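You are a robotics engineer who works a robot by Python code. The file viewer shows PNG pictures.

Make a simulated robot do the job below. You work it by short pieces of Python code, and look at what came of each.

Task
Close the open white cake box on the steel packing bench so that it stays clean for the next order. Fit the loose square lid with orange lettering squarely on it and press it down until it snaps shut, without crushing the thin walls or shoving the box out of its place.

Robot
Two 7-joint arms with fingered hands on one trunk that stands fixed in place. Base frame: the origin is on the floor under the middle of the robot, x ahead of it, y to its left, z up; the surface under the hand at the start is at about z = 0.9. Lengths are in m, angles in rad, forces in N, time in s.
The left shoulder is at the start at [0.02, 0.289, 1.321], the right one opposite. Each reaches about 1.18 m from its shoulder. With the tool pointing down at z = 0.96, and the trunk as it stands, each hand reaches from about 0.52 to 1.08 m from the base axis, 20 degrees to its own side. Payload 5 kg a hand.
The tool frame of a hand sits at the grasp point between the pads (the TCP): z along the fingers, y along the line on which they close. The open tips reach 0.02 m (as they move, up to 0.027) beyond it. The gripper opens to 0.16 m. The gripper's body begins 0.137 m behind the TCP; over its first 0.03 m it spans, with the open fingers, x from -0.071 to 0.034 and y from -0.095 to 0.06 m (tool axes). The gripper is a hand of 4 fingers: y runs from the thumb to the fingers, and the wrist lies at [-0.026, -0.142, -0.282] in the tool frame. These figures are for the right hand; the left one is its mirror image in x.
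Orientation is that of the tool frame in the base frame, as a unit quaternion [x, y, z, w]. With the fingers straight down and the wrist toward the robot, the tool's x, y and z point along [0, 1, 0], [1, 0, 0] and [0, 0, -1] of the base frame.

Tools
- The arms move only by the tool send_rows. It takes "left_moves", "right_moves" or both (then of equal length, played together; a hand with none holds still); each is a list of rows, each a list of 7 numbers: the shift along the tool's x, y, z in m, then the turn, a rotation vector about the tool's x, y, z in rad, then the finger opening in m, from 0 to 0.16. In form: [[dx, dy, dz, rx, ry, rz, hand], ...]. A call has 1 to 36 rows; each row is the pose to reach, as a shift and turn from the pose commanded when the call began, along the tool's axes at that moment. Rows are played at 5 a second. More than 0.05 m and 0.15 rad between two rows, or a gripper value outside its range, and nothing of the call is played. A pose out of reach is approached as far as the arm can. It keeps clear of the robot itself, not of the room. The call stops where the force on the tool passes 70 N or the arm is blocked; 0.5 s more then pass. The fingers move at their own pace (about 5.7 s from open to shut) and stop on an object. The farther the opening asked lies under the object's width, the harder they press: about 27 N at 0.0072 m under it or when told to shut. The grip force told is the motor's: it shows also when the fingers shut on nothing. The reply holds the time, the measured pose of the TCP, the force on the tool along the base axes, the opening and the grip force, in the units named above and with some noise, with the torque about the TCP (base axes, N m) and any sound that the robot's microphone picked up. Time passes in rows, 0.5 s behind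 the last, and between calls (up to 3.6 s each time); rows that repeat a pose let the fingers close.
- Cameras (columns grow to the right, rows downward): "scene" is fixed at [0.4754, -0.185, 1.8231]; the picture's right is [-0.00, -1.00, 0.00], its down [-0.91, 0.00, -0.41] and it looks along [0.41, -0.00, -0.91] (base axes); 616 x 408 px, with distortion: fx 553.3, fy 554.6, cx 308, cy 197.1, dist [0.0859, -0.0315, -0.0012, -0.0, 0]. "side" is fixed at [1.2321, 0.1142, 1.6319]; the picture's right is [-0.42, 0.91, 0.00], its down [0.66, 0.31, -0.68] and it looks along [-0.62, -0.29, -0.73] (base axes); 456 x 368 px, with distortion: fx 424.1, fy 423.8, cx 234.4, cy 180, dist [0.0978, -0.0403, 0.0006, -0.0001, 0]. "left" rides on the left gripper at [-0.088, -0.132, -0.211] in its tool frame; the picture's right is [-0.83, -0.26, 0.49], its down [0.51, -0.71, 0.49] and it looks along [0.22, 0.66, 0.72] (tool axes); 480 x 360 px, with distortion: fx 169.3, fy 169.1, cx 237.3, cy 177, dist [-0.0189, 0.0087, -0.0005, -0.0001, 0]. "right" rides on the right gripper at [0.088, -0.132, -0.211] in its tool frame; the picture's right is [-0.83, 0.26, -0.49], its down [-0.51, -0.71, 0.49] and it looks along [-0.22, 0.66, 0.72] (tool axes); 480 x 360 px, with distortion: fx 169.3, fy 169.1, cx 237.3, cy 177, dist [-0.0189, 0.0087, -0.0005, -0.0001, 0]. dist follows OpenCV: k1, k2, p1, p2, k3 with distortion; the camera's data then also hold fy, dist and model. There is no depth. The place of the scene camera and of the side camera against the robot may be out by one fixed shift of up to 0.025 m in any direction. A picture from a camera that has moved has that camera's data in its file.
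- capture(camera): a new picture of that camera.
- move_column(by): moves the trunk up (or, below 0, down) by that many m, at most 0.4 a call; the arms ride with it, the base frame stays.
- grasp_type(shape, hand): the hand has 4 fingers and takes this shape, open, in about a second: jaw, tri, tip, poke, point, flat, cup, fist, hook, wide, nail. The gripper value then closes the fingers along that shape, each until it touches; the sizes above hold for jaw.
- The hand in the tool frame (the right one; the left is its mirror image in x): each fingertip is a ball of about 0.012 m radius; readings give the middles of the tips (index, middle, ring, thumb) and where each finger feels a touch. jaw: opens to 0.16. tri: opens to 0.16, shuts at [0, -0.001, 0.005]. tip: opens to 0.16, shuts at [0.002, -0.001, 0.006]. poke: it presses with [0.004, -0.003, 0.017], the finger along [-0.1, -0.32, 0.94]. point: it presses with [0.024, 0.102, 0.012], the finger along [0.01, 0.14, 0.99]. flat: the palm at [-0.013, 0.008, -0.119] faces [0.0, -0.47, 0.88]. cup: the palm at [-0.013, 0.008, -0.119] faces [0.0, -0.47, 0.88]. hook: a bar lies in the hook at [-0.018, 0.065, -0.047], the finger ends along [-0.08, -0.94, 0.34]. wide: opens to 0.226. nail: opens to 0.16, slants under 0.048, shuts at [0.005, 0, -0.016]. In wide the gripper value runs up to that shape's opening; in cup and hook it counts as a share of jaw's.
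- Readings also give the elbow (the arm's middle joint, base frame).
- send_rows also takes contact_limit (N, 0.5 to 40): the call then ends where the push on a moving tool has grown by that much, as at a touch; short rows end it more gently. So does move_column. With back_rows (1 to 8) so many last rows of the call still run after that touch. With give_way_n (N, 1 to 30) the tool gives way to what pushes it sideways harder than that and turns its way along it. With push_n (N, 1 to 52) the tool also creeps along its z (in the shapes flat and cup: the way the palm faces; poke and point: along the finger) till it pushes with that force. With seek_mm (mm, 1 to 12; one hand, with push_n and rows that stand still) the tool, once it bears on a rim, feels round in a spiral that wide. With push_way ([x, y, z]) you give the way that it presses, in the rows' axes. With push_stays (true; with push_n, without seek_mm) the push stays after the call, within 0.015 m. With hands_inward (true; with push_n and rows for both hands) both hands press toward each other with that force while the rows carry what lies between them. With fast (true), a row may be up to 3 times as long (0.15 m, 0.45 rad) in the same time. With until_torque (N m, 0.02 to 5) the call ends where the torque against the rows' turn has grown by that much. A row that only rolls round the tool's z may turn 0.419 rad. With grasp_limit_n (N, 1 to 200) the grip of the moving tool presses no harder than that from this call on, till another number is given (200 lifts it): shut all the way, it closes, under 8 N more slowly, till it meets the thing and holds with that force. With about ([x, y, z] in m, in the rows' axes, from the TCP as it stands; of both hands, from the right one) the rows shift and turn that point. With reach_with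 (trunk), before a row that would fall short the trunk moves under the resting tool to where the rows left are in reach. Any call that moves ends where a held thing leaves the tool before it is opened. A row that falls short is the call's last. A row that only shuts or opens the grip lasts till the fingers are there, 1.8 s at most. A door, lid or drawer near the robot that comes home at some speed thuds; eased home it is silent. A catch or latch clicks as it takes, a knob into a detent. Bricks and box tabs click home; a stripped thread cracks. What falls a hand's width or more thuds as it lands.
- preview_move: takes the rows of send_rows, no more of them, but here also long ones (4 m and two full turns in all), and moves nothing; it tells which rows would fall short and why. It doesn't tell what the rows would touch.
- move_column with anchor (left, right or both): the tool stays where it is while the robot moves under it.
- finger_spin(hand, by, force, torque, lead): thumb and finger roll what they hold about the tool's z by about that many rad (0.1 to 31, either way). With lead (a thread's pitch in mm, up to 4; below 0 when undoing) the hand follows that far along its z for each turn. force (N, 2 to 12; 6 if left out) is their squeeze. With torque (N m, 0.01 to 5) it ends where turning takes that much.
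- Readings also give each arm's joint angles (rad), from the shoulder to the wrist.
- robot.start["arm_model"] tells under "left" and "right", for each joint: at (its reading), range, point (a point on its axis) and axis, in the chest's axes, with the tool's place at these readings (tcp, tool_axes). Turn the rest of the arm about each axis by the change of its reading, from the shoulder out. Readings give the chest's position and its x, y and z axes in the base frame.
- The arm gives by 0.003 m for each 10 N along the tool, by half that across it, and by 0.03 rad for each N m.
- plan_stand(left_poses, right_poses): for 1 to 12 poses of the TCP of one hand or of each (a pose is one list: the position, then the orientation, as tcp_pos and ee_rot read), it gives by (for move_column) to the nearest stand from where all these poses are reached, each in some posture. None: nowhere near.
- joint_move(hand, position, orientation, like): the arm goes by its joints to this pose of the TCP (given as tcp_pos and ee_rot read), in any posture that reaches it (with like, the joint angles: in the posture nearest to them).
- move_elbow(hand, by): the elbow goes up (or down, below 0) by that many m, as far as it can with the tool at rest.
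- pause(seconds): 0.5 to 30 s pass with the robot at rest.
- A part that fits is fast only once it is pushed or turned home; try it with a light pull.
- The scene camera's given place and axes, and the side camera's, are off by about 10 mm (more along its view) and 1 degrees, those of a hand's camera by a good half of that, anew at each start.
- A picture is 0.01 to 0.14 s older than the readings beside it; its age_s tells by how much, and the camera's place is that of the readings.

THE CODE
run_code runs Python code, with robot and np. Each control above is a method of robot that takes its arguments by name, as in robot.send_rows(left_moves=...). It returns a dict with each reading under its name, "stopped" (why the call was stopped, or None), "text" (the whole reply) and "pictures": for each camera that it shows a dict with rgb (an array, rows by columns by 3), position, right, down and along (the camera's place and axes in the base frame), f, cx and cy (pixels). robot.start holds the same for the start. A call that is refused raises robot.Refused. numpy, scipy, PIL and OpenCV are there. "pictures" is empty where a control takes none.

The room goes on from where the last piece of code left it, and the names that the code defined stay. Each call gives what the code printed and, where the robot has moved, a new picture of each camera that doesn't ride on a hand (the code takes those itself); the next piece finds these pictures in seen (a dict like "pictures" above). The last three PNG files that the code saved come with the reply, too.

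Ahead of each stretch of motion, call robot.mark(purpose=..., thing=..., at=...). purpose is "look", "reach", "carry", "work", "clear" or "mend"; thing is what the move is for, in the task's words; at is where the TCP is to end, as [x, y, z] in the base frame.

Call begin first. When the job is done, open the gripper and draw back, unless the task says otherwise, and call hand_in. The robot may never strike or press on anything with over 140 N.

Request:
begin()

```text
The code runs in /workdir/runs/start0.
time: 0.0
left_tcp_pos: [0.7268, 0.122, 1.1785]
left_ee_rot: [0.707, 0.707, -0.001, -0.001]
left_force: [-0.6, -0.4, -0.7]
left_ft_torque: [-0.03, 0.01, 0.01]
left_grip_width: 0.1597
left_grip_force: 0.0
left_shape: jaw
left_fingertips: [[-0.0113, 0.091, 0.0051], [0.0189, 0.0921, 0.0059], [0.0483, 0.0927, -0.0007], [-0.0004, -0.0932, 0.0023]]
left_joint angles: [2.531, 0.257, 0.583, 1.801, 1.761, 0.644, -1.848]
left_elbow: [0.2943, 0.383, 1.6621]
right_tcp_pos: [0.6627, -0.4722, 1.204]
right_ee_rot: [0.708, 0.707, 0.0, -0.002]
right_force: [0.3, 0.6, 0.0]
right_ft_torque: [0.03, -0.01, -0.01]
right_grip_width: 0.1593
right_grip_force: 0.1
right_shape: jaw
right_fingertips: [[0.0112, 0.0906, 0.0047], [-0.0196, 0.0921, 0.0056], [-0.0477, 0.0932, 0.0001], [0.0001, -0.0929, 0.0031]]
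right_joint angles: [2.88, 0.374, -0.199, 1.897, -0.225, -0.288, -0.201]
right_elbow: [0.1594, -0.4576, 1.7119]
trunk travel left (down, up): [-0.322, 0.368]
chest position: [0.0096, -0.0012, 1.3201]
chest axes: [[1.0, 0.0004, -0.0071], [-0.0004, 1.0, 0.0017], [0.0071, -0.0017, 1.0]]
at 0 s; pictures: scene, side
```

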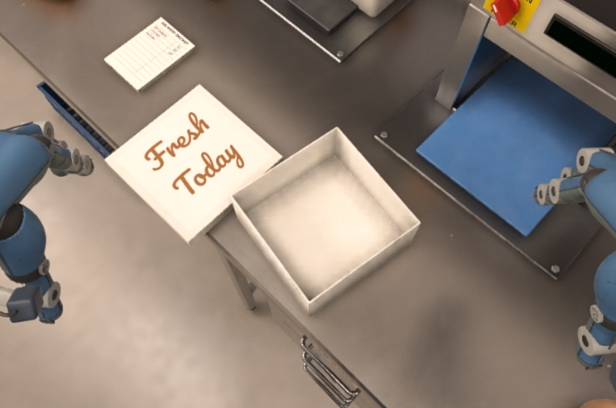

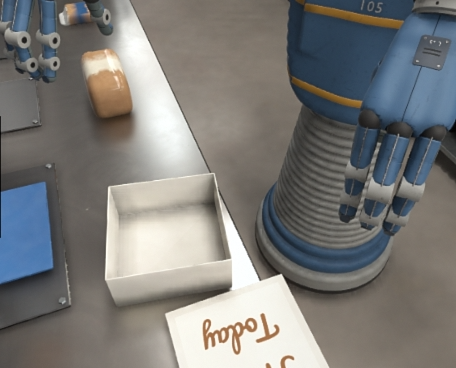

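```python
import numpy as np, cv2
from PIL import Image
print(robot.start.keys())
print(robot.start['arm_model'])
P={}
for c in ['scene','side','left','right']:
    r=robot.capture(camera=c)
    p=r['pictures'][c]; P[c]=p
    print(c,{k:v for k,v in p.items() if k!='rgb'})
def up(p,name,s=3,box=None):
    im=Image.fromarray(p['rgb'])
    if box: im=im.crop(box)
    im=im.resize((im.width*s,im.height*s),Image.BICUBIC); im.save(name)
up(P['scene'],'a.png',2); up(P['left'],'l.png',3); up(P['right'],'r.png',3)
```

```text
dict_keys(['stopped', 'text', 'time', 'left_tcp_pos', 'left_ee_rot', 'left_force', 'left_ft_torque', 'left_grip_width', 'left_grip_force', 'left_shape', 'left_fingertips', 'left_joint angles', 'left_elbow', 'right_tcp_pos', 'right_ee_rot', 'right_force', 'right_ft_torque', 'right_grip_width', 'right_grip_force', 'right_shape', 'right_fingertips', 'right_joint angles', 'right_elbow', 'trunk travel left (down, up)', 'chest position', 'chest axes', 'pictures', 'arm_model'])
{'left': {'at': [2.53038, 0.25726, 0.58381, 1.80188, 1.76034, 0.64368, -1.849], 'range': [[-1.15192, 2.96706], [-0.40143, 2.56563], [-2.56563, 2.56563], [0.03491, 2.51327], [-2.86234, 2.86234], [-2.00713, 2.00713], [-3.00197, 3.00197]], 'point': [[0.0106, 0.2105, 0.0007], [0.0107, 0.2913, 0.0005], [0.0844, 0.3256, 0.1072], [0.2829, 0.3872, 0.3439], [0.3894, 0.3152, 0.2978], [0.5635, 0.153, 0.149], [0.5971, 0.1529, 0.1055]], 'axis': [[0.0, -1.0, 0.0017], [-0.823, 0.001, 0.568], [-0.5493, -0.2558, -0.7955], [0.3331, 0.8061, -0.4892], [-0.6202, 0.5781, 0.5303], [0.7603, 0.2764, 0.5879], [-0.6121, 0.0016, 0.7908]], 'slides': [False, False, False, False, False, False, False], 'tcp': [0.7096, 0.126, -0.1311], 'tool_axes': [[-0.0005, 1.0, -0.0024], [0.9999, 0.0006, 0.0129], [0.0129, -0.0024, -0.9999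]]}, 'right': {'at': [2.87979, 0.37367, -0.19827, 1.89682, -0.22532, -0.28711, -0.20054], 'range': [[-1.15192, 2.96706], [-0.40143, 2.56563], [-2.56563, 2.56563], [0.03491, 2.51327], [-2.86234, 2.86234], [-2.00713, 2.00713], [-3.00197, 3.00197]], 'point': [[0.0106, -0.206, 0.0014], [0.0106, -0.2868, 0.0015], [0.0421, -0.3356, 0.1225], [0.1478, -0.4558, 0.3937], [0.2723, -0.4774, 0.3421], [0.4987, -0.4936, 0.1769], [0.5324, -0.4937, 0.1334]], 'axis': [[0.0, -1.0, 0.0017], [0.9677, -0.0004, -0.2519], [0.2345, -0.3635, 0.9016], [0.2808, 0.9133, 0.2952], [0.8065, -0.0578, -0.5884], [-0.1575, -0.9803, -0.1196], [0.6121, -0.0019, -0.7908]], 'slides': [False, False, False, False, False, False, False], 'tcp': [0.6448, -0.4678, -0.1032], 'tool_axes': [[0.0, 1.0, -0.0024], [0.9999, 0.0001, 0.013], [0.013, -0.0024, -0.9999]]}}
scene {'position': array([ 0.4754, -0.185 ,  1.8231]), 'right': array([-0.0032, -1.    ,  0.    ]), 'down': array([-0.9116,  0.0029, -0.4111]), 'along': array([ 0.4111, -0.0013, -0.9116]), 'f': 553.3, 'cx': 308.0, 'cy': 197.1, 'fy': 554.6, 'dist': array([ 0.0859, -0.0315, -0.0012, -0.    ,  0.    ]), 'model': 'radial', 'age_s': 0.053}
side {'position': array([1.2321, 0.1142, 1.6319]), 'right': array([-0.4231,  0.9061,  0.    ]), 'down': array([ 0.6619,  0.3091, -0.6829]), 'along': array([-0.6188, -0.2889, -0.7305]), 'f': 424.1, 'cx': 234.4, 'cy': 180.0, 'fy': 423.8, 'dist': array([ 0.0978, -0.0403,  0.0006, -0.0001,  0.    ]), 'model': 'radial', 'age_s': 0.081}
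left {'position': array([0.5949, 0.0328, 1.3904]), 'right': array([-0.2588, -0.8334, -0.4883]), 'down': array([-0.71  ,  0.5069, -0.4887]), 'along': array([ 0.6549,  0.2202, -0.723 ]), 'f': 169.3, 'cx': 237.3, 'cy': 177.0, 'fy': 169.1, 'dist': array([-0.0189,  0.0087, -0.0005, -0.0001,  0.    ]), 'model': 'radial', 'age_s': 0.047}
right {'position': array([ 0.5315, -0.3841,  1.4158]), 'right': array([ 0.2617, -0.8341,  0.4856]), 'down': array([-0.7086, -0.5076, -0.4901]), 'along': array([ 0.6553, -0.2159, -0.7239]), 'f': 169.3, 'cx': 237.3, 'cy': 177.0, 'fy': 169.1, 'dist': array([-0.0189,  0.0087, -0.0005, -0.0001,  0.    ]), 'model': 'radial', 'age_s': 0.046}
at 0 s; pictures: a.png, l.png, r.png
```

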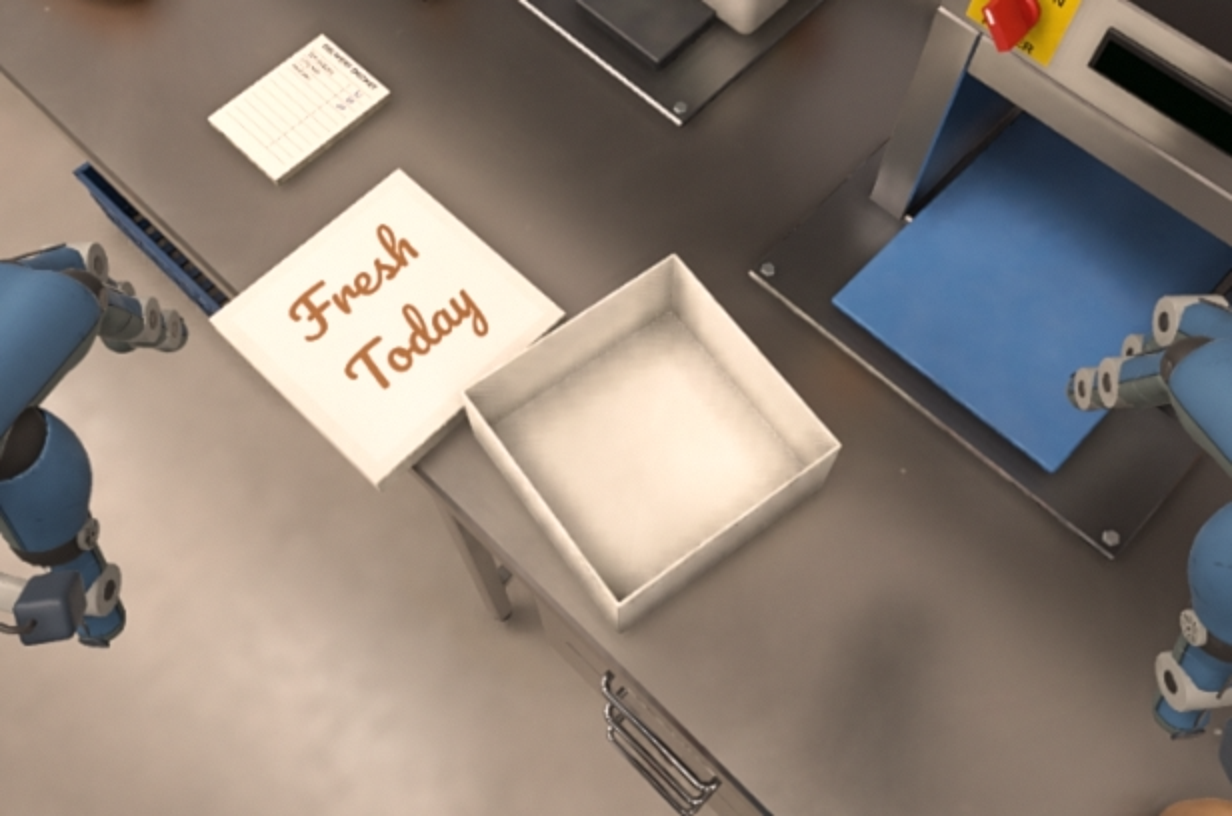

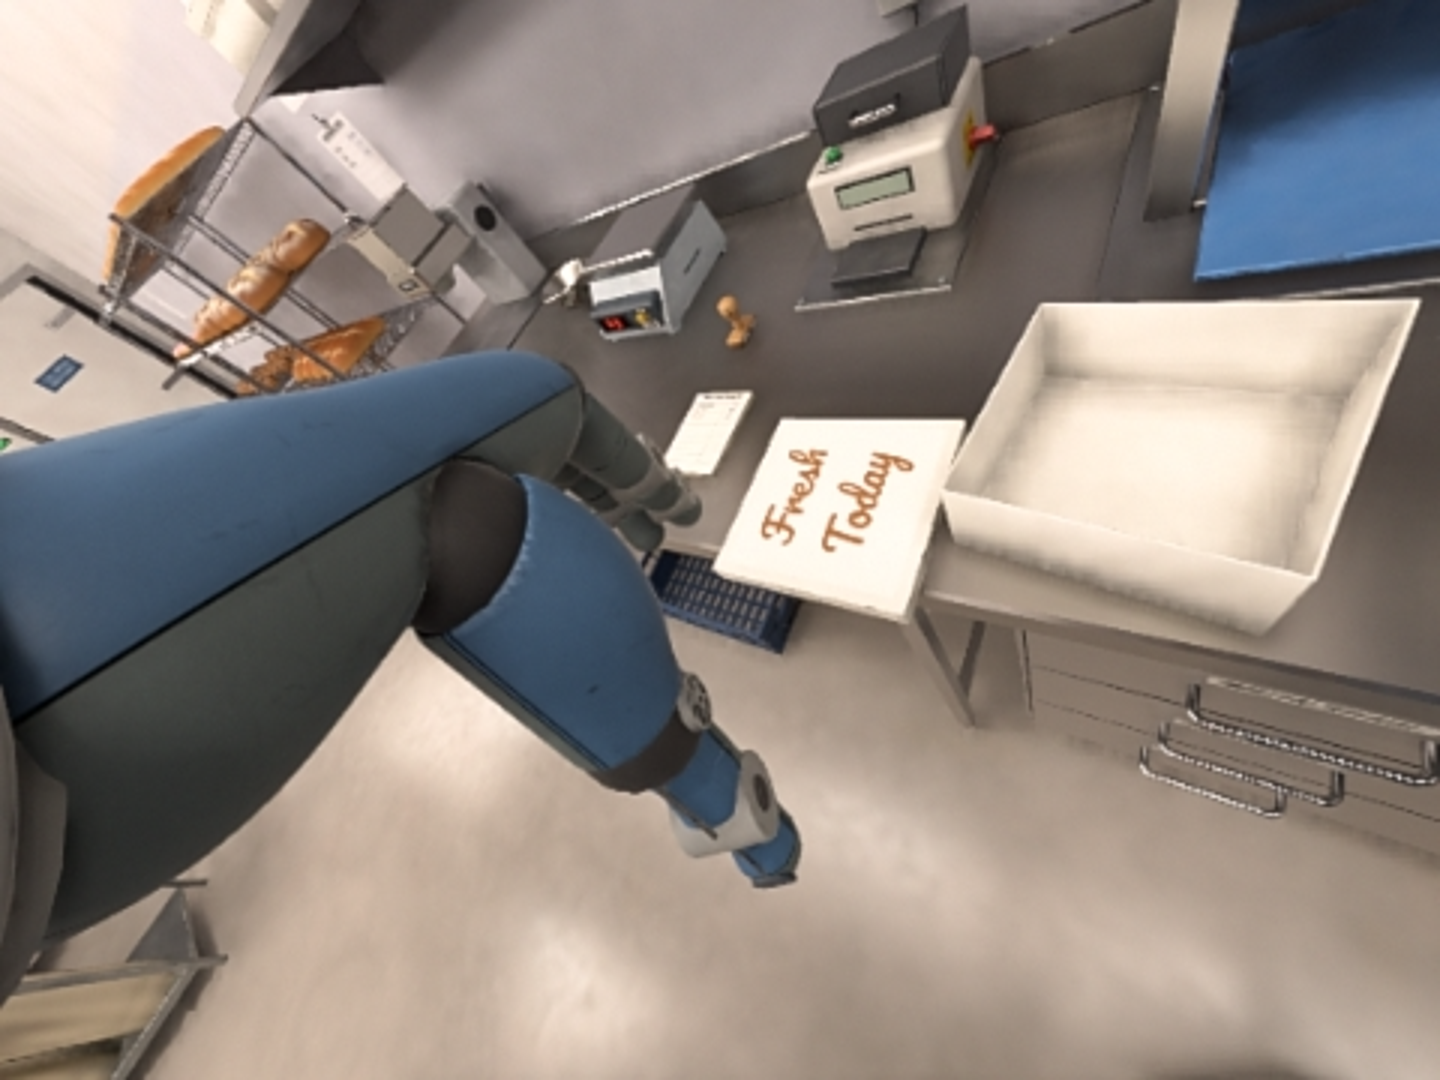

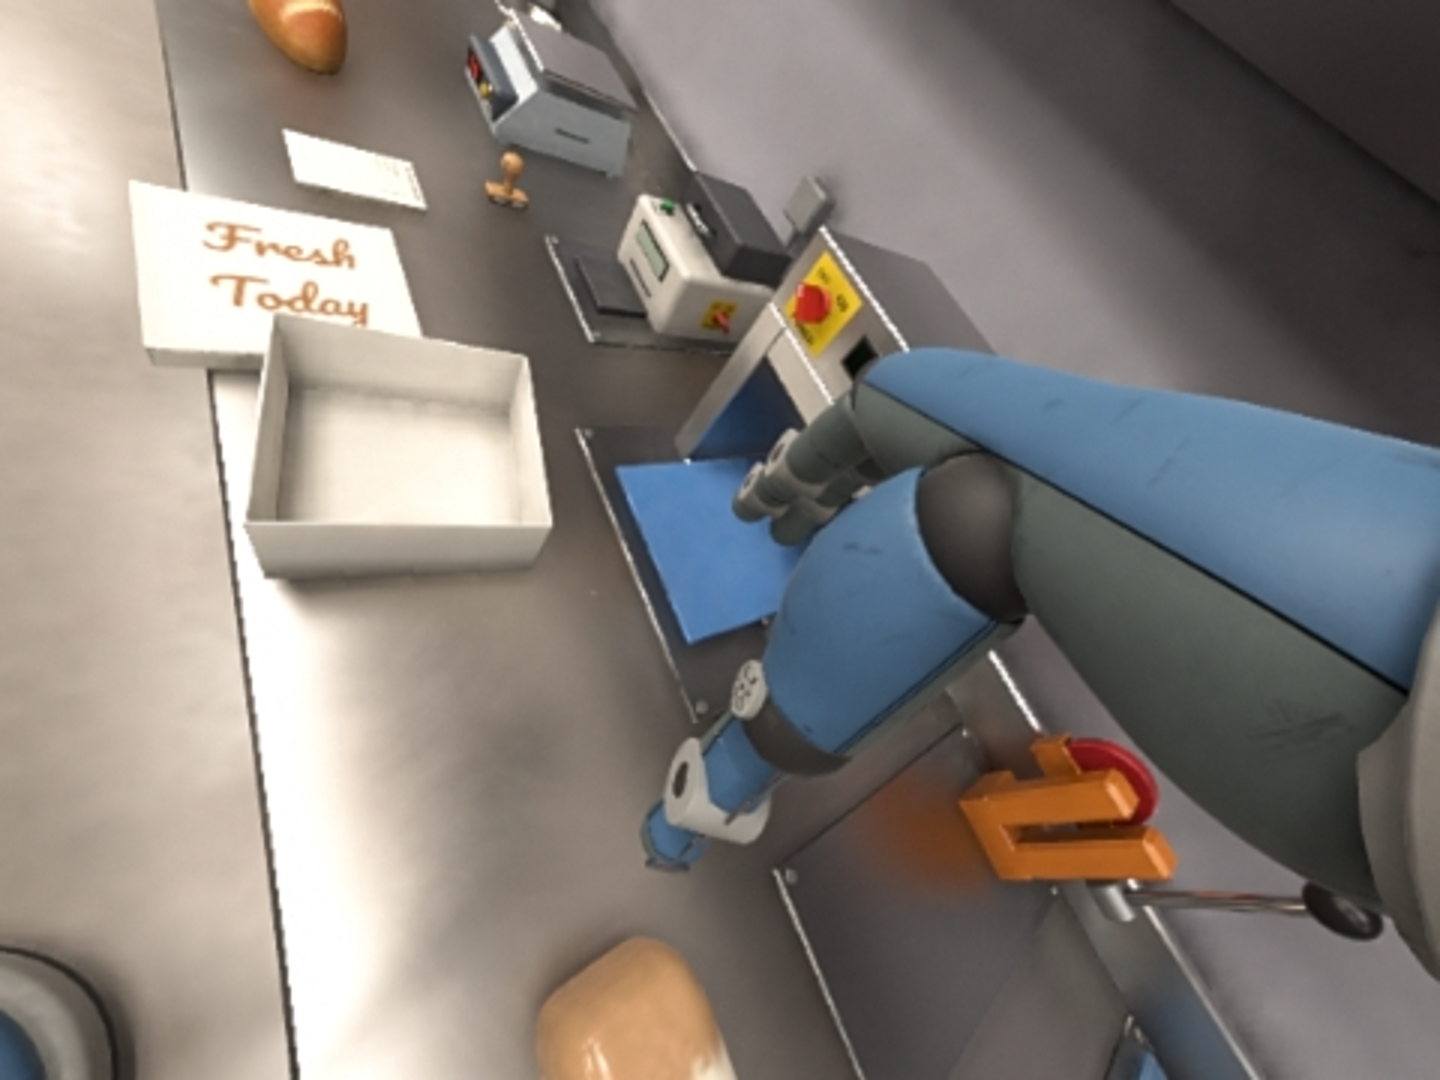

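```python
from PIL import ImageDraw
def zoom(p,name,box,s=6,step=10,gamma=1.0,grid=True):
    a=p['rgb'].astype(float)/255
    a=(a**gamma*255).astype(np.uint8)
    im=Image.fromarray(a).crop(box)
    im=im.resize((im.width*s,im.height*s),Image.BICUBIC)
    d=ImageDraw.Draw(im)
    if grid:
      for x in range((box[0]//step+1)*step,box[2],step):
        X=(x-box[0]+0.5)*s; d.line([(X,0),(X,8)],fill=(0,0,255)); d.text((X+2,8),str(x),fill=(0,0,255))
      for y in range((box[1]//step+1)*step,box[3],step):
        Y=(y-box[1]+0.5)*s; d.line([(0,Y),(8,Y)],fill=(0,0,255)); d.text((10,Y-4),str(y),fill=(0,0,255))
    im.save(name)
zoom(P['scene'],'a.png',(90,70,300,260),6,gamma=2)
zoom(P['scene'],'b.png',(220,115,430,325),6,gamma=1.5)
zoom(P['side'],'c.png',(90,160,340,368),5,gamma=2)
```

```text
at 0 s; pictures: a.png, b.png, c.png
```

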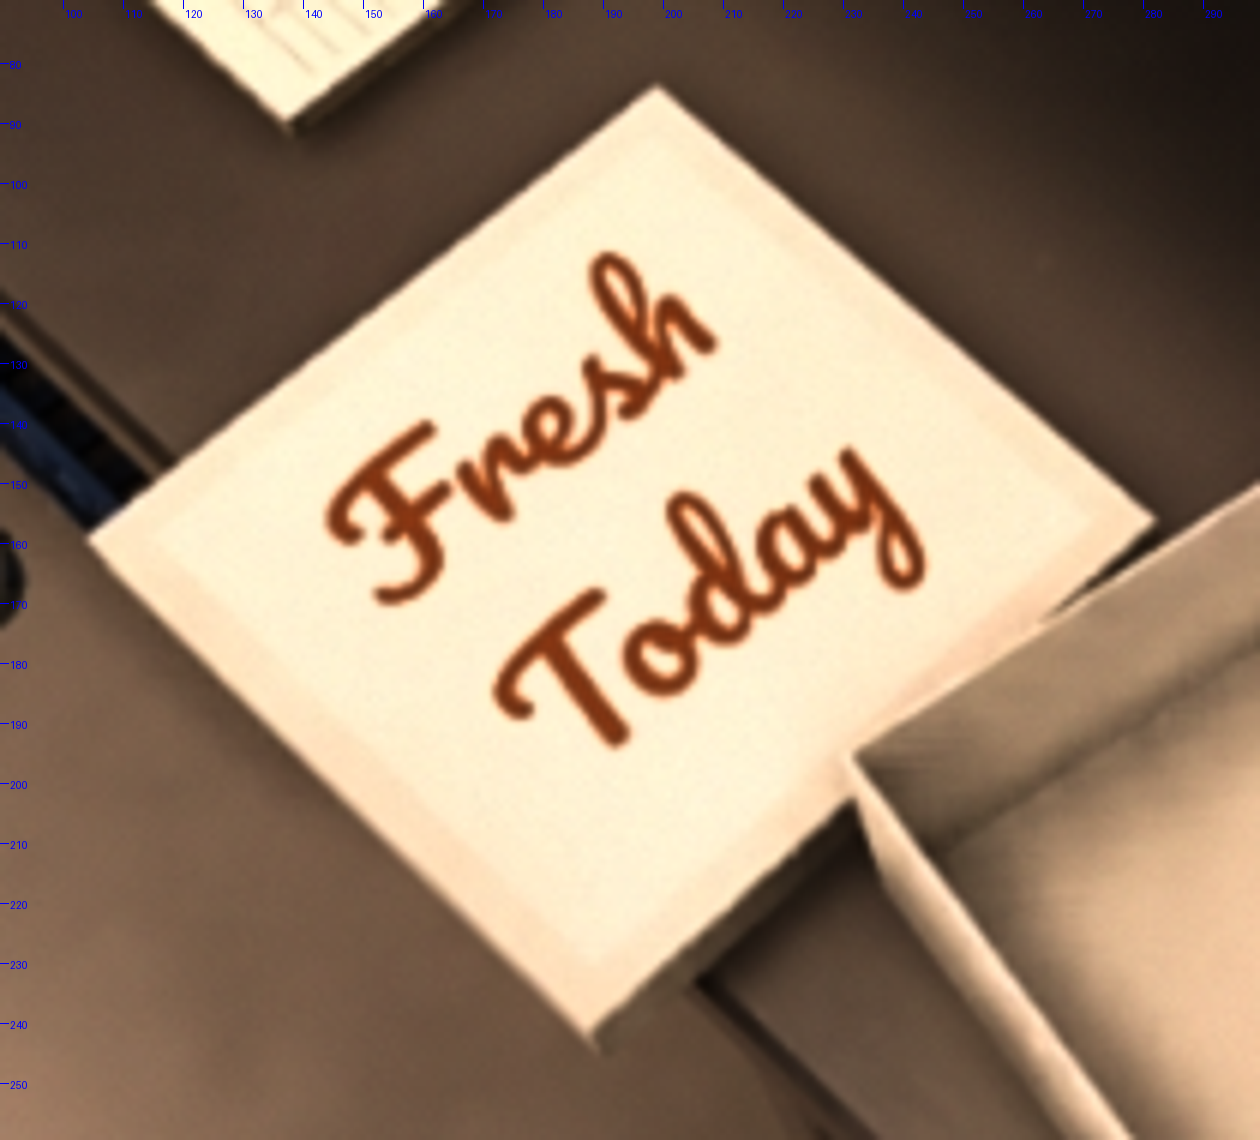

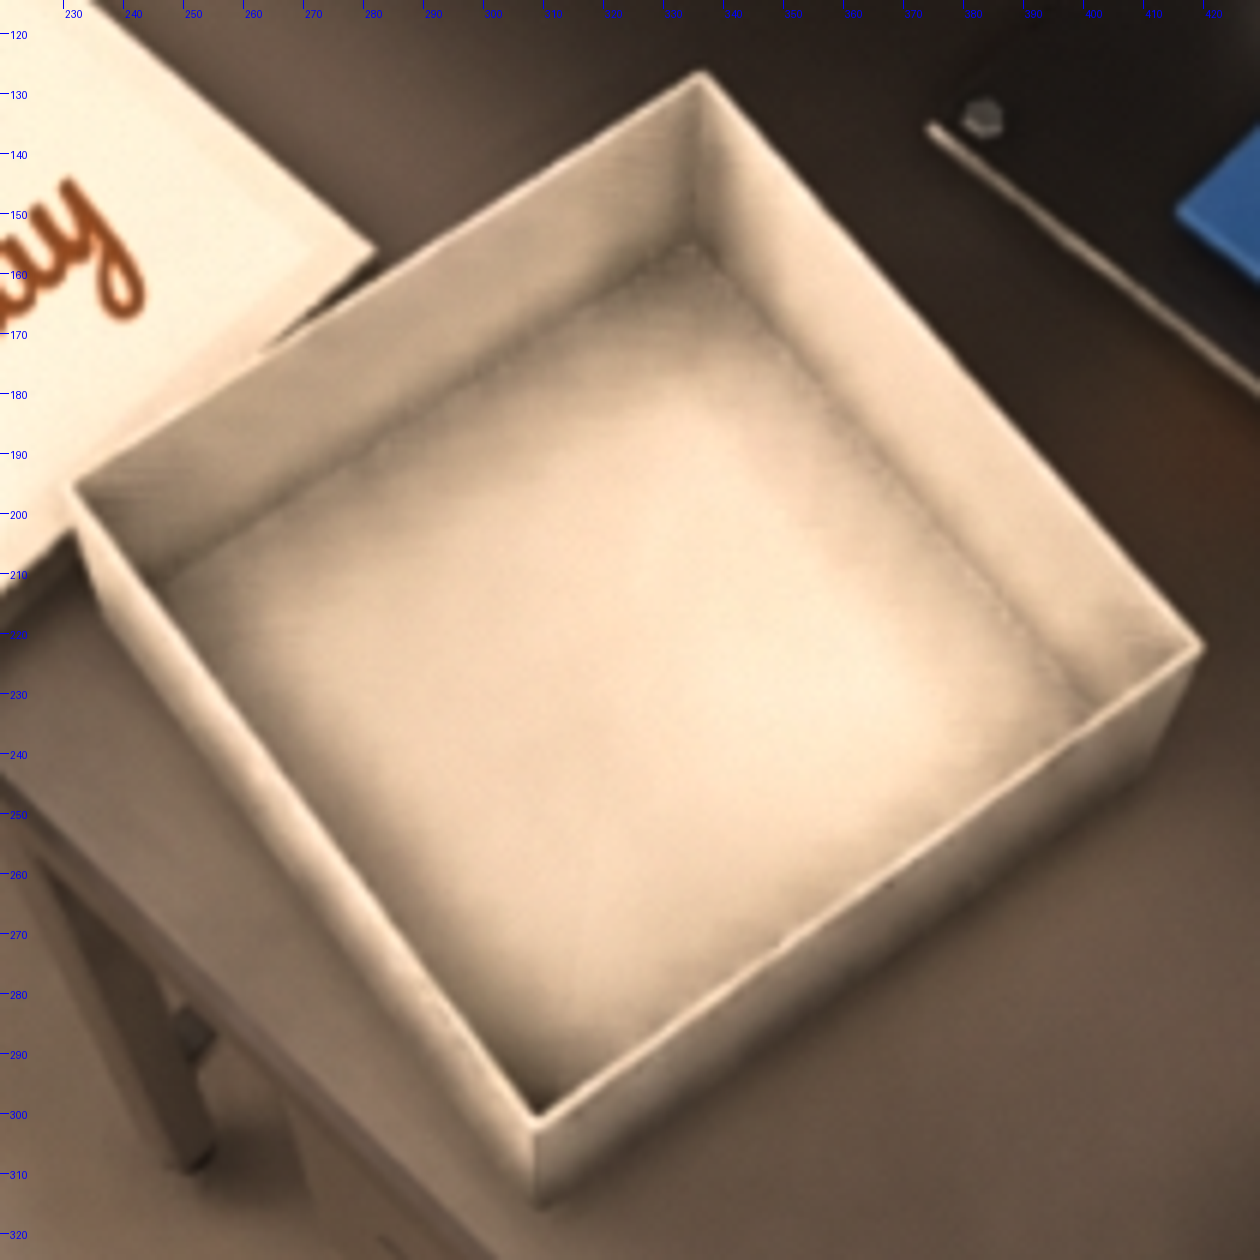

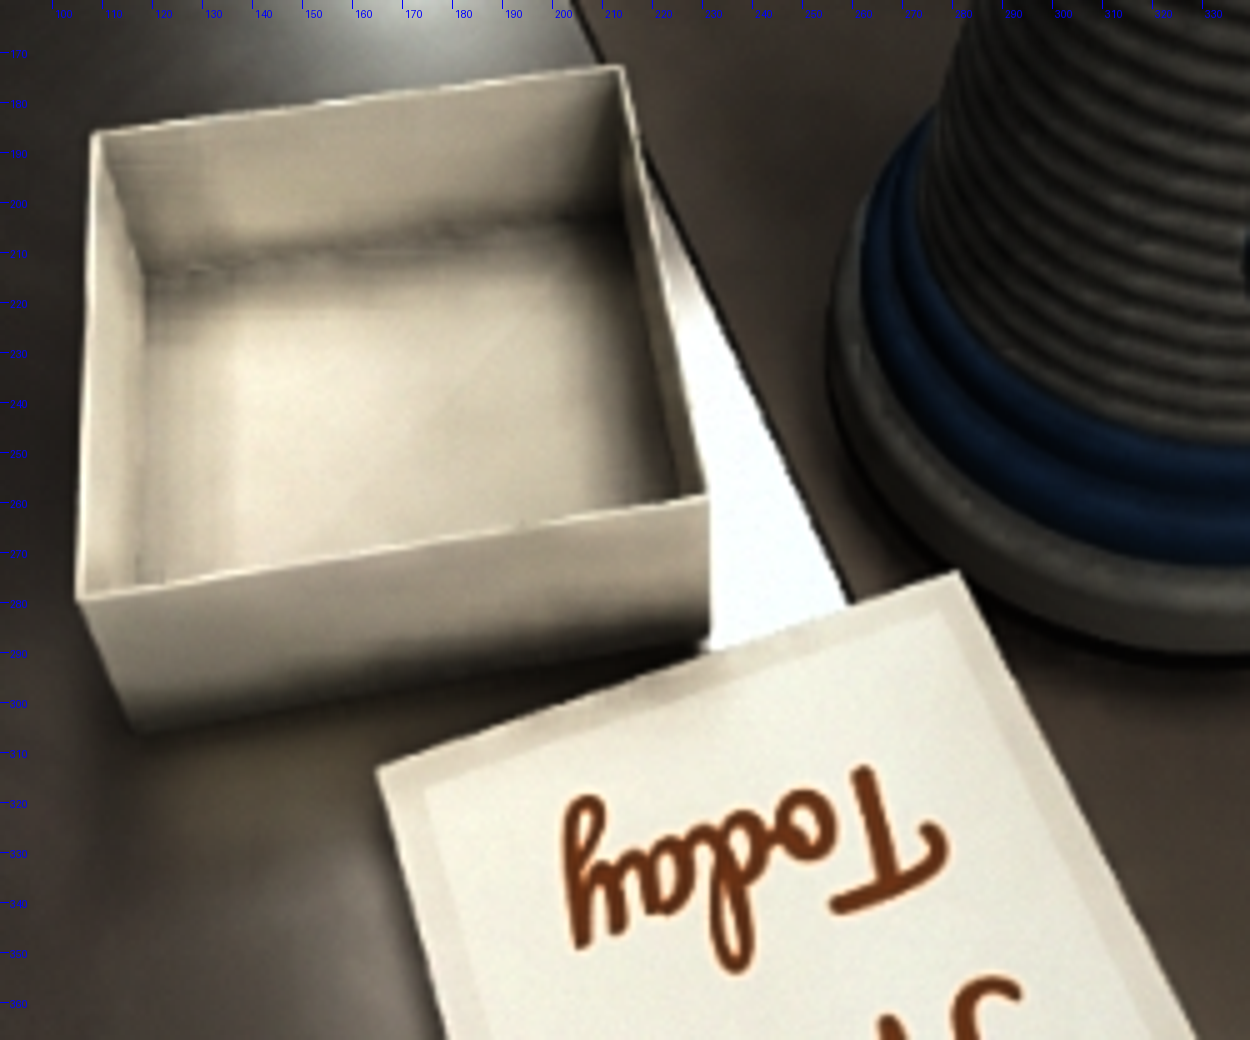

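```python
zoom(P['left'],'a.png',(225,120,335,220),11,gamma=1.5)
zoom(P['left'],'b.png',(300,90,480,225),8,gamma=1.5)
zoom(P['right'],'c.png',(30,50,200,205),8,gamma=1.5)
```

```text
at 0 s; pictures: a.png, b.png, c.png
```

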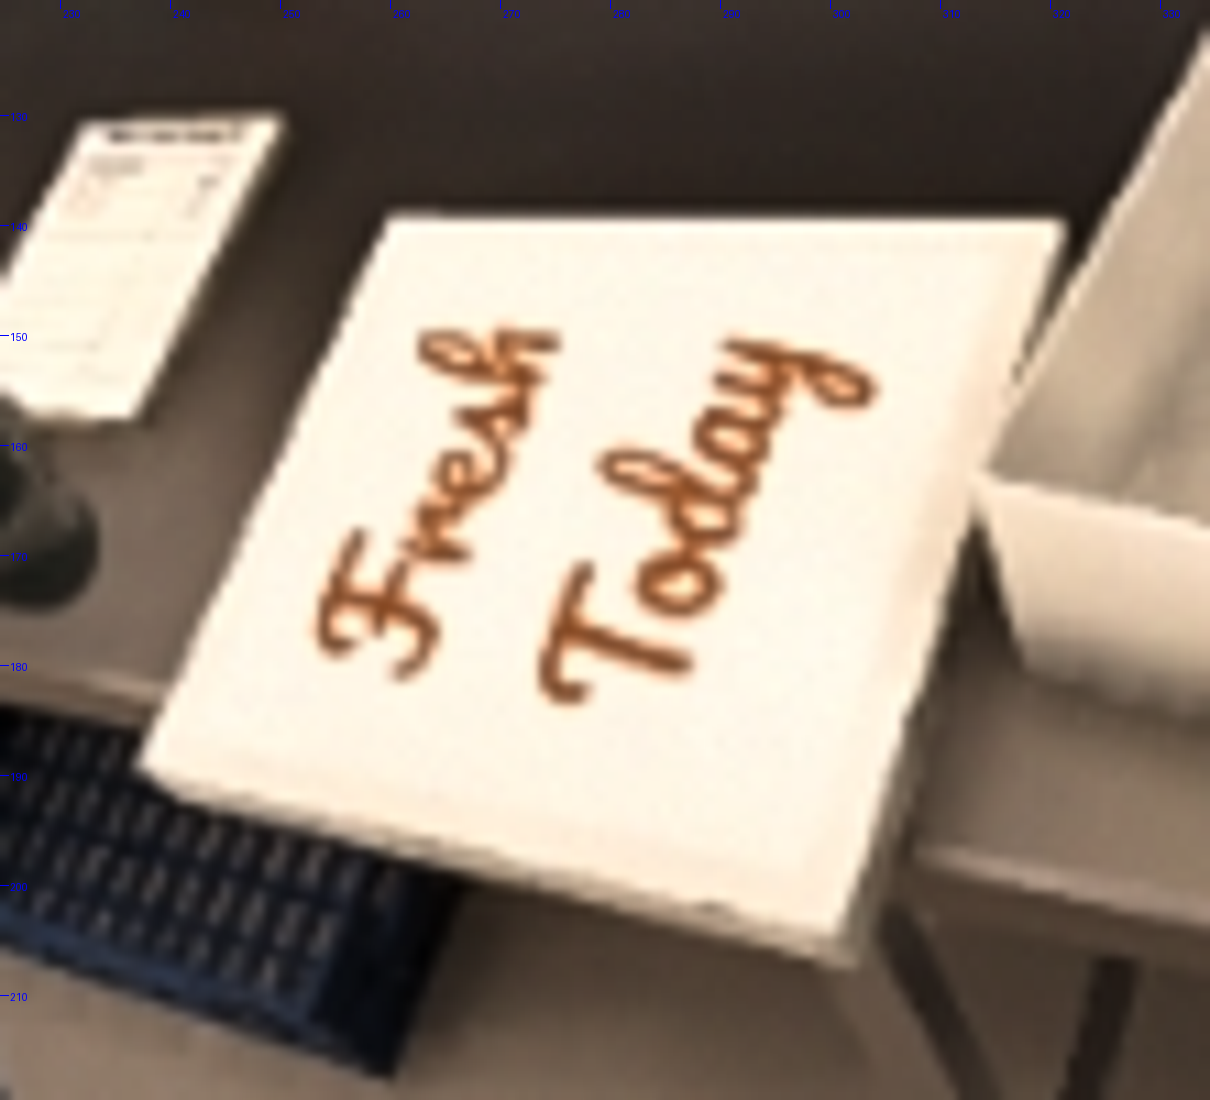

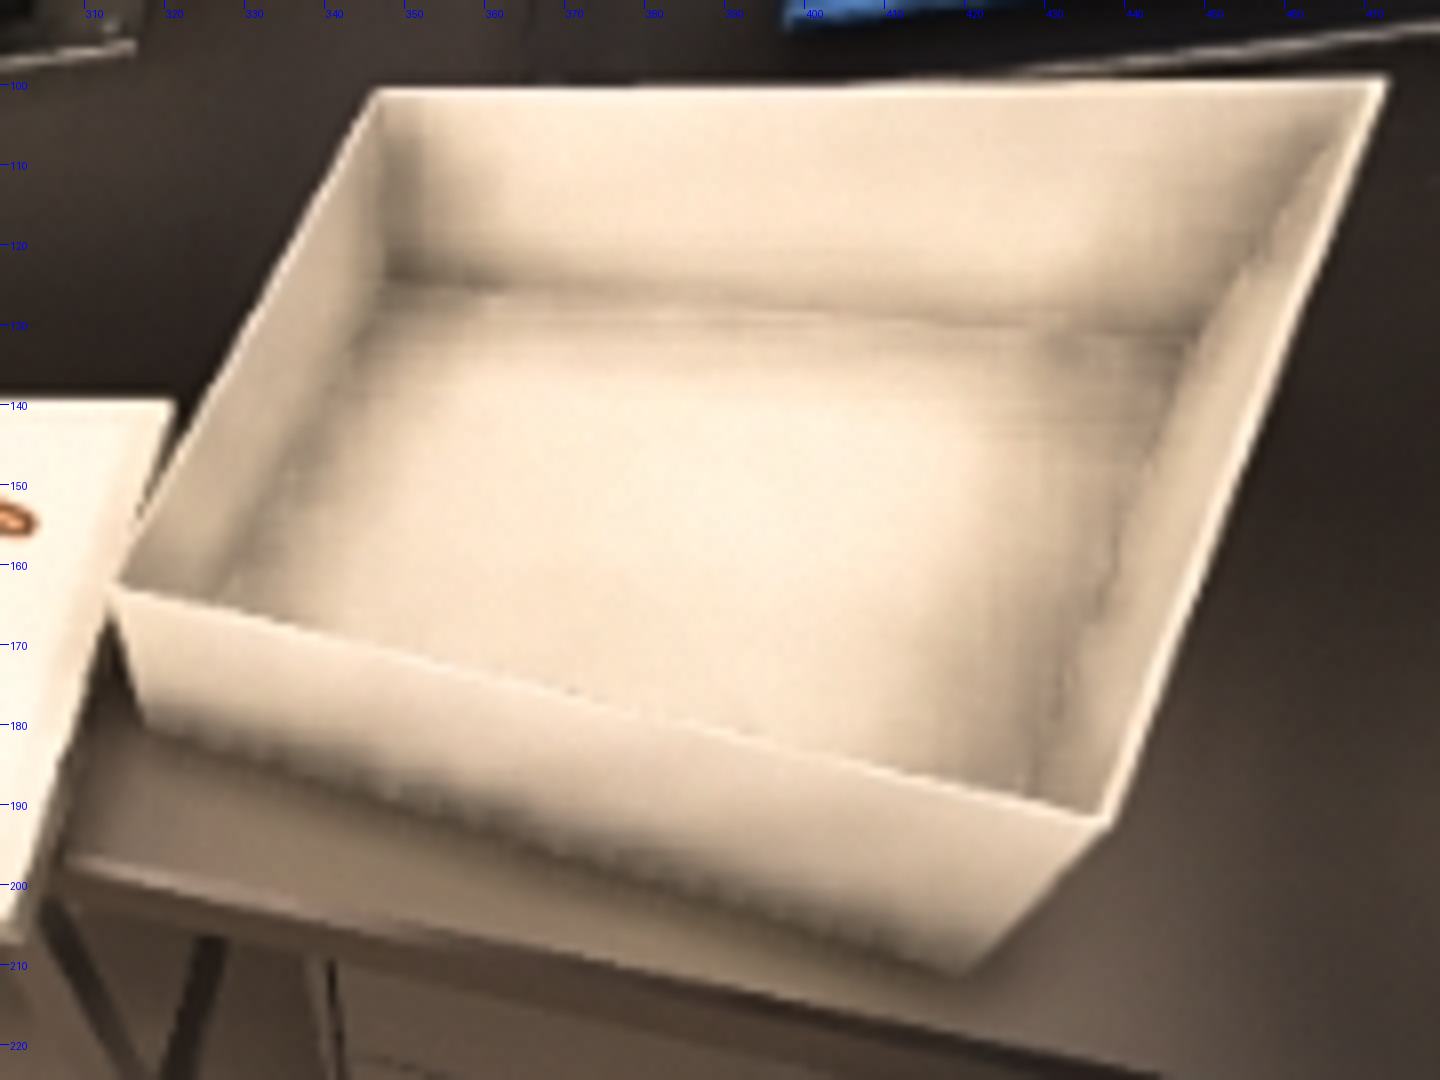

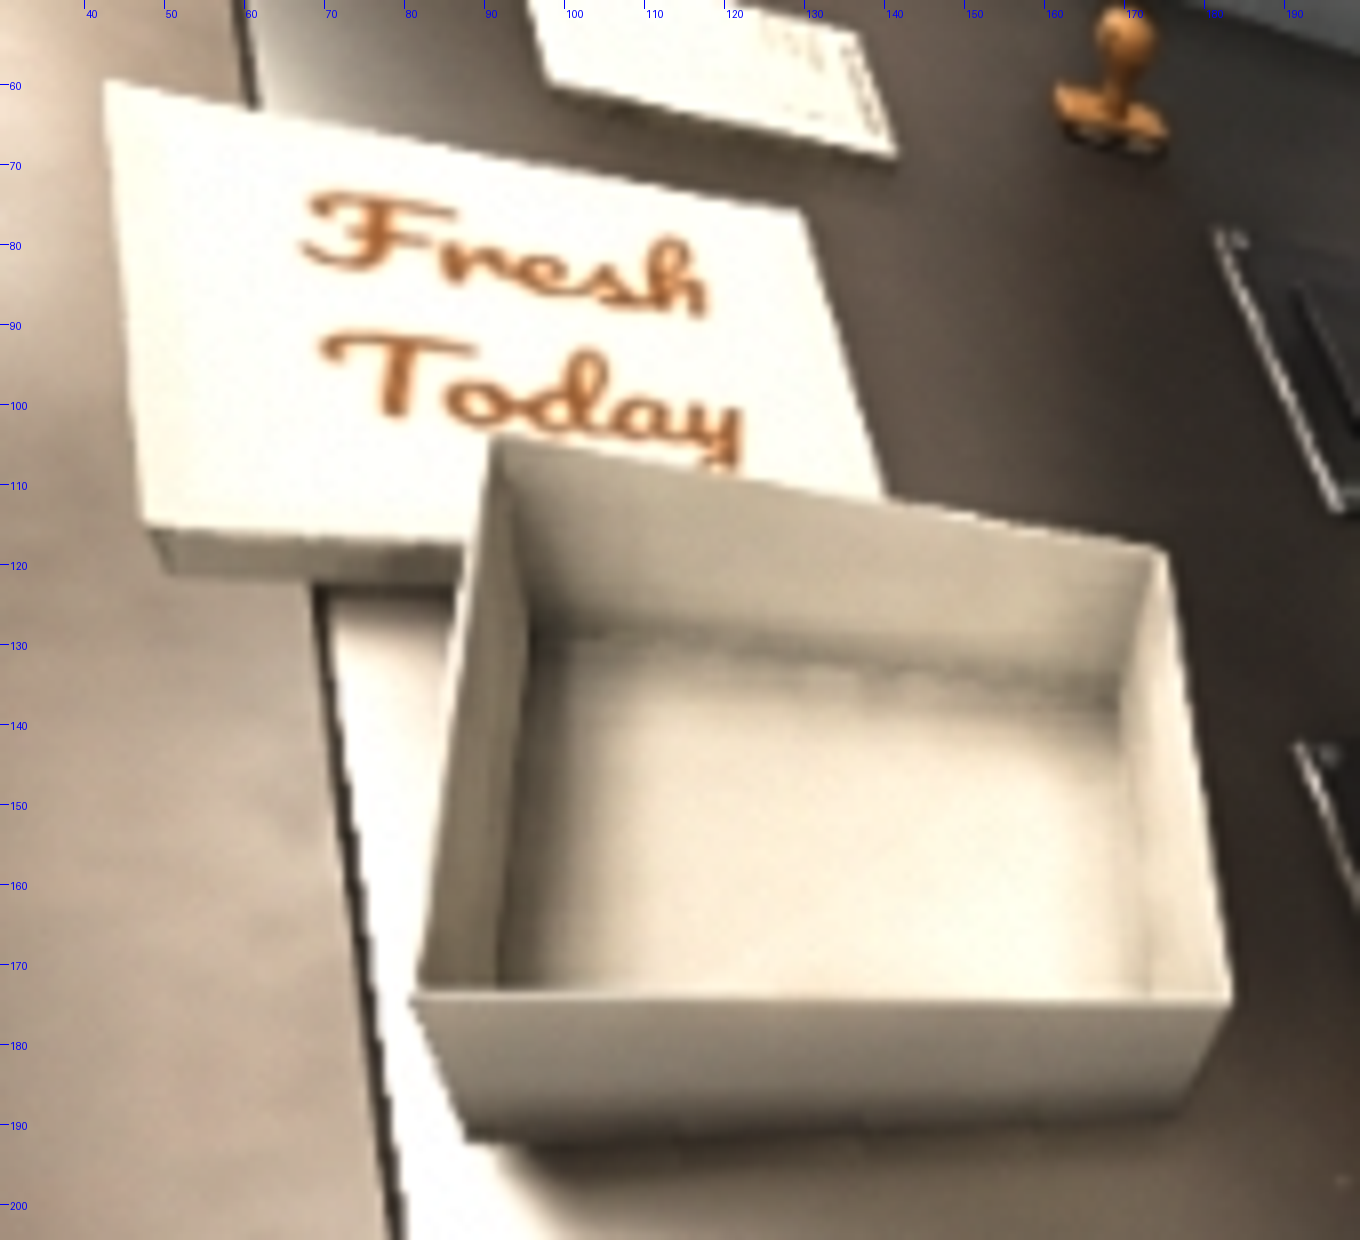

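```python
from scipy.optimize import least_squares
from scipy.spatial.transform import Rotation as Rot
np.set_printoptions(precision=4,suppress=True,linewidth=160)
def camR(p):
    M=np.array([p['right'],p['down'],p['along']]).T
    u,s,v=np.linalg.svd(M); return u@v
def proj(p,X,e=np.zeros(6)):
    R=camR(p); t=np.array(p['position'])+R@e[:3]; R=R@Rot.from_rotvec(e[3:]).as_matrix()
    Y=(np.atleast_2d(X)-t)@R
    x=Y[:,0]/Y[:,2]; y=Y[:,1]/Y[:,2]; r2=x*x+y*y
    k1,k2,p1,p2,k3=p['dist']
    f=1+k1*r2+k2*r2*r2+k3*r2**3
    xd=x*f+2*p1*x*y+p2*(r2+2*x*x); yd=y*f+p1*(r2+2*y*y)+2*p2*x*y
    return np.c_[p['f']*xd+p['cx'],p['fy']*yd+p['cy']]
def ray(p,uv,e=np.zeros(6)):
    R=camR(p); t=np.array(p['position'])+R@e[:3]; R=R@Rot.from_rotvec(e[3:]).as_matrix()
    K=np.array([[p['f'],0,p['cx']],[0,p['fy'],p['cy']],[0,0,1]])
    n=cv2.undistortPointsIter(np.array(uv,float).reshape(-1,1,2),K,np.array(p['dist']),None,None,(3,100,1e-9)).reshape(2)
    d=R@np.r_[n,1]; return t,d/np.linalg.norm(d)
def atz(p,uv,z,e=np.zeros(6)):
    t,d=ray(p,uv,e); return t+d*(z-t[2])/d[2]
obs={'scene':{'L0':(103.7,159.3),'L1':(199,83.3),'L2':(282.7,156),'L3':(187.3,242),'L3b':(189.5,245.3),'B0':(230.5,195.2),'B1':(336.7,125.8),'B2':(420.7,222.5),'B3':(309,303.2),'B3b':(309.2,316.5),'B0b':(236.7,217),'B2b':(410,243.7)},
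'side':{'B2':(107.7,185.7),'B3':(214.1,172.3),'B0':(231.3,258.9),'B1':(104.7,279.5),'B1b':(116.5,306.5),'B0b':(231.5,287.1),'L2':(164.5,313.3),'L3':(281.3,273.3)},
'left':{'L1':(259.8,139),'L2':(321.5,139.3),'L0':(236.8,189.3),'L3':(300.5,204.6),'L3b':(302,207.5),'B1':(346.4,100.6),'B2':(473.3,99.1),'B3':(438.4,192.8),'B0':(313,163),'B3b':(419.8,211.8),'B0b':(317.9,180.5)},
'right':{'L0':(42.5,59.4),'L1':(129.9,75.9),'L3':(47.5,115.3),'L3b':(50.4,121.3),'B0':(90.8,103.5),'B1':(175.3,118),'B2':(183.8,174.9),'B3':(80.8,174.5),'B3b':(87.9,192.1),'B2b':(176.8,188.9)}}
def sq(c,yaw,a,b,z):
    u=np.array([np.cos(yaw),np.sin(yaw),0]); v=np.array([-np.sin(yaw),np.cos(yaw),0]); c=np.r_[c,z]
    return [c-u*a/2+v*b/2,c+u*a/2+v*b/2,c+u*a/2-v*b/2,c-u*a/2-v*b/2]
def model(x):
    d={}
    for i,q in enumerate(sq(x[0:2],x[2],x[3],x[4],x[5])): d[f'B{i}']=q; d[f'B{i}b']=np.r_[q[:2],x[12]]
    for i,q in enumerate(sq(x[6:8],x[8],x[9],x[10],x[11])): d[f'L{i}']=q; d[f'L{i}b']=np.r_[q[:2],x[12]]
    return d
cams=['scene','side','left','right']
def res(x):
    m=model(x); r=[]
    for i,c in enumerate(cams):
        e=x[13+6*i:19+6*i]
        for k,uv in obs[c].items(): r+=list((proj(P[c],m[k],e)[0]-uv)/(1.0 if k.endswith('b') else 0.4))
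        s=[.015]*3+[.012]*3 if i<2 else [.004]*3+[.007]*3
        r+=list(e/np.array(s))
    return np.array(r)
x0=np.r_[0.83,-0.21,-0.95,.21,.21,.98,0.95,0.03,-0.85,.22,.22,.92,.9,np.zeros(24)]
S=least_squares(res,x0); x=S.x
cov=np.linalg.inv(S.jac.T@S.jac)
print(x[:13]); print(np.sqrt(np.diag(cov))[:13]); print(x[13:].reshape(4,6)); print(S.cost, len(S.fun))
E={c:x[13+6*i:19+6*i] for i,c in enumerate(cams)}
m=model(x)
for k in m: print(k,m[k])
for c in cams: print(c,{k:np.round(proj(P[c],m[k],E[c])[0]-uv,1).tolist() for k,uv in obs[c].items()})
for c,uv in [('scene',(206,233)),('scene',(385,407)),('scene',(0,33)),('side',(259.5,280)),('side',(204,160)),('right',(68,122)),('right',(61,62)),('right',(98,358))]: print(c,atz(P[c],uv,x[12],E[c]))
```

```text
[ 0.8269 -0.2045 -0.9555  0.2173  0.2181  1.0003  0.9611  0.0274 -0.7809  0.228   0.2276  0.9283  0.905 ]
[0.0041 0.0032 0.0043 0.0025 0.0025 0.0057 0.0054 0.0041 0.0045 0.0026 0.0027 0.0065 0.0068]
[[-0.0022 -0.0055  0.0078 -0.0052 -0.0053  0.0128]
 [ 0.0129 -0.0078 -0.0081  0.0038  0.0014  0.0009]
 [ 0.001  -0.001   0.0022 -0.0037  0.0031 -0.0025]
 [ 0.0001  0.0009 -0.0022 -0.0064 -0.0101 -0.0005]]
15.540025193362748 106
B0 [ 0.8532 -0.0528  1.0003]
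B0b [ 0.8532 -0.0528  0.905 ]
B1 [ 0.9787 -0.2303  1.0003]
B1b [ 0.9787 -0.2303  0.905 ]
B2 [ 0.8006 -0.3562  1.0003]
B2b [ 0.8006 -0.3562  0.905 ]
B3 [ 0.6752 -0.1787  1.0003]
B3b [ 0.6752 -0.1787  0.905 ]
L0 [0.9603 0.1885 0.9283]
L0b [0.9603 0.1885 0.905 ]
L1 [1.1222 0.028  0.9283]
L1b [1.1222 0.028  0.905 ]
L2 [ 0.962  -0.1336  0.9283]
L2b [ 0.962  -0.1336  0.905 ]
L3 [0.8001 0.0268 0.9283]
L3b [0.8001 0.0268 0.905 ]
scene {'L0': [-0.1, -0.2], 'L1': [0.0, 0.1], 'L2': [-0.1, -0.0], 'L3': [0.0, -0.2], 'L3b': [0.6, 1.0], 'B0': [-0.5, -0.2], 'B1': [0.2, 0.6], 'B2': [-0.1, 0.0], 'B3': [0.1, -0.1], 'B3b': [0.4, 0.2], 'B0b': [0.7, 0.0], 'B2b': [0.9, -1.1]}
side {'B2': [0.3, 0.1], 'B3': [-0.5, -0.1], 'B0': [0.3, 0.1], 'B1': [-0.0, 0.0], 'B1b': [-0.7, -0.1], 'B0b': [0.3, -0.6], 'L2': [-0.2, -0.1], 'L3': [0.1, 0.1]}
left {'L1': [0.1, -0.1], 'L2': [-0.3, 0.2], 'L0': [0.0, 0.0], 'L3': [0.1, 0.2], 'L3b': [0.4, 0.3], 'B1': [0.3, 0.1], 'B2': [-0.0, -0.0], 'B3': [-0.1, -0.0], 'B0': [-0.2, -0.2], 'B3b': [1.0, -0.3], 'B0b': [-0.0, -0.1]}
right {'L0': [-0.1, 0.0], 'L1': [-0.0, 0.2], 'L3': [0.0, -0.0], 'L3b': [0.1, 0.4], 'B0': [-0.3, -0.5], 'B1': [-0.1, 0.4], 'B2': [0.1, 0.2], 'B3': [0.1, -0.3], 'B3b': [0.7, 0.7], 'B2b': [-0.2, 0.8]}
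scene [0.8241 0.001  0.905 ]
scene [ 0.5373 -0.292   0.905 ]
scene [1.2632 0.441  0.905 ]
side [ 0.8179 -0.0099  0.905 ]
side [ 0.5656 -0.2649  0.905 ]
right [0.8254 0.0034 0.905 ]
right [1.0143 0.1909 0.905 ]
right [ 0.4233 -0.4043  0.905 ]
at 0 s; pictures: none, as the robot has not moved
```

```python
X0=x.copy(); P0=dict(P)
def uv_(yaw): return np.array([np.cos(yaw),np.sin(yaw),0]),np.array([-np.sin(yaw),np.cos(yaw),0])
Z=np.array([0,0,1.])
uL,vL=uv_(X0[8]); uB,vB=uv_(X0[2])
def side_rot(yaw,pitch=0,thumb_below=True):
    u,v=uv_(yaw)
    z=u*np.cos(pitch)-Z*np.sin(pitch); y=(Z*np.cos(pitch)+u*np.sin(pitch))*(1 if thumb_below else -1)
    return Rot.from_matrix(np.c_[np.cross(y,z),y,z])
gL=np.r_[X0[6:8],0.9165]-uL*0.114
gB=np.r_[X0[0:2],1.04]-uB*0.114
def path_rows(p0,R0,poses):
    rows=[]
    for p,R,g in poses:
        rows.append([*map(float,R0.inv().apply(np.array(p)-p0)),*map(float,(R0.inv()*R).as_rotvec()),float(g)])
    return rows
p0=np.array(robot.start['left_tcp_pos']); R0=Rot.from_quat(robot.start['left_ee_rot'])
for tb in (True,False):
    Ra=side_rot(X0[8],0,tb); Rb=side_rot(X0[2],0.14,tb)
    ps=[(gL-0.07*uL,Ra,.07),(gL,Ra,.07),(gL+0.16*Z,Ra,.07),(gB,Rb,.07),(gB-0.08*uB-0.04*Z,Rb,.07)]
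    print(tb,robot.plan_stand(left_poses=[[*map(float,p),*map(float,R.as_quat())] for p,R,g in ps])['text'])
    try: print(robot.preview_move(left_moves=path_rows(p0,R0,ps))['text'])
    except Exception as ex: print(ex)
zoom(P['side'],'a.png',(320,0,456,250),5,grid=False)
zoom(P['scene'],'b.png',(0,100,120,340),5,grid=False)
```

```text
True by: -0.3
left hand would fall short: row 2 (row 2: the arm is stretched; short by 0.011 m and 0.0 rad; another posture of the arm reaches the last pose; with reach_with the robot looks for a place from which the rows are in reach)
left fingertips at the last pose, as now bent (base frame): [[0.714, -0.066, 1.09], [0.74, -0.049, 1.091], [0.76, -0.028, 1.093], [0.708, -0.037, 0.908]]
False by: 0.0
every row is in reach
left fingertips at the last pose, as now bent (base frame): [[0.718, -0.032, 0.91], [0.694, -0.05, 0.909], [0.667, -0.062, 0.909], [0.722, -0.058, 1.093]]
at 0 s; pictures: scene, side, a.png, b.png
```

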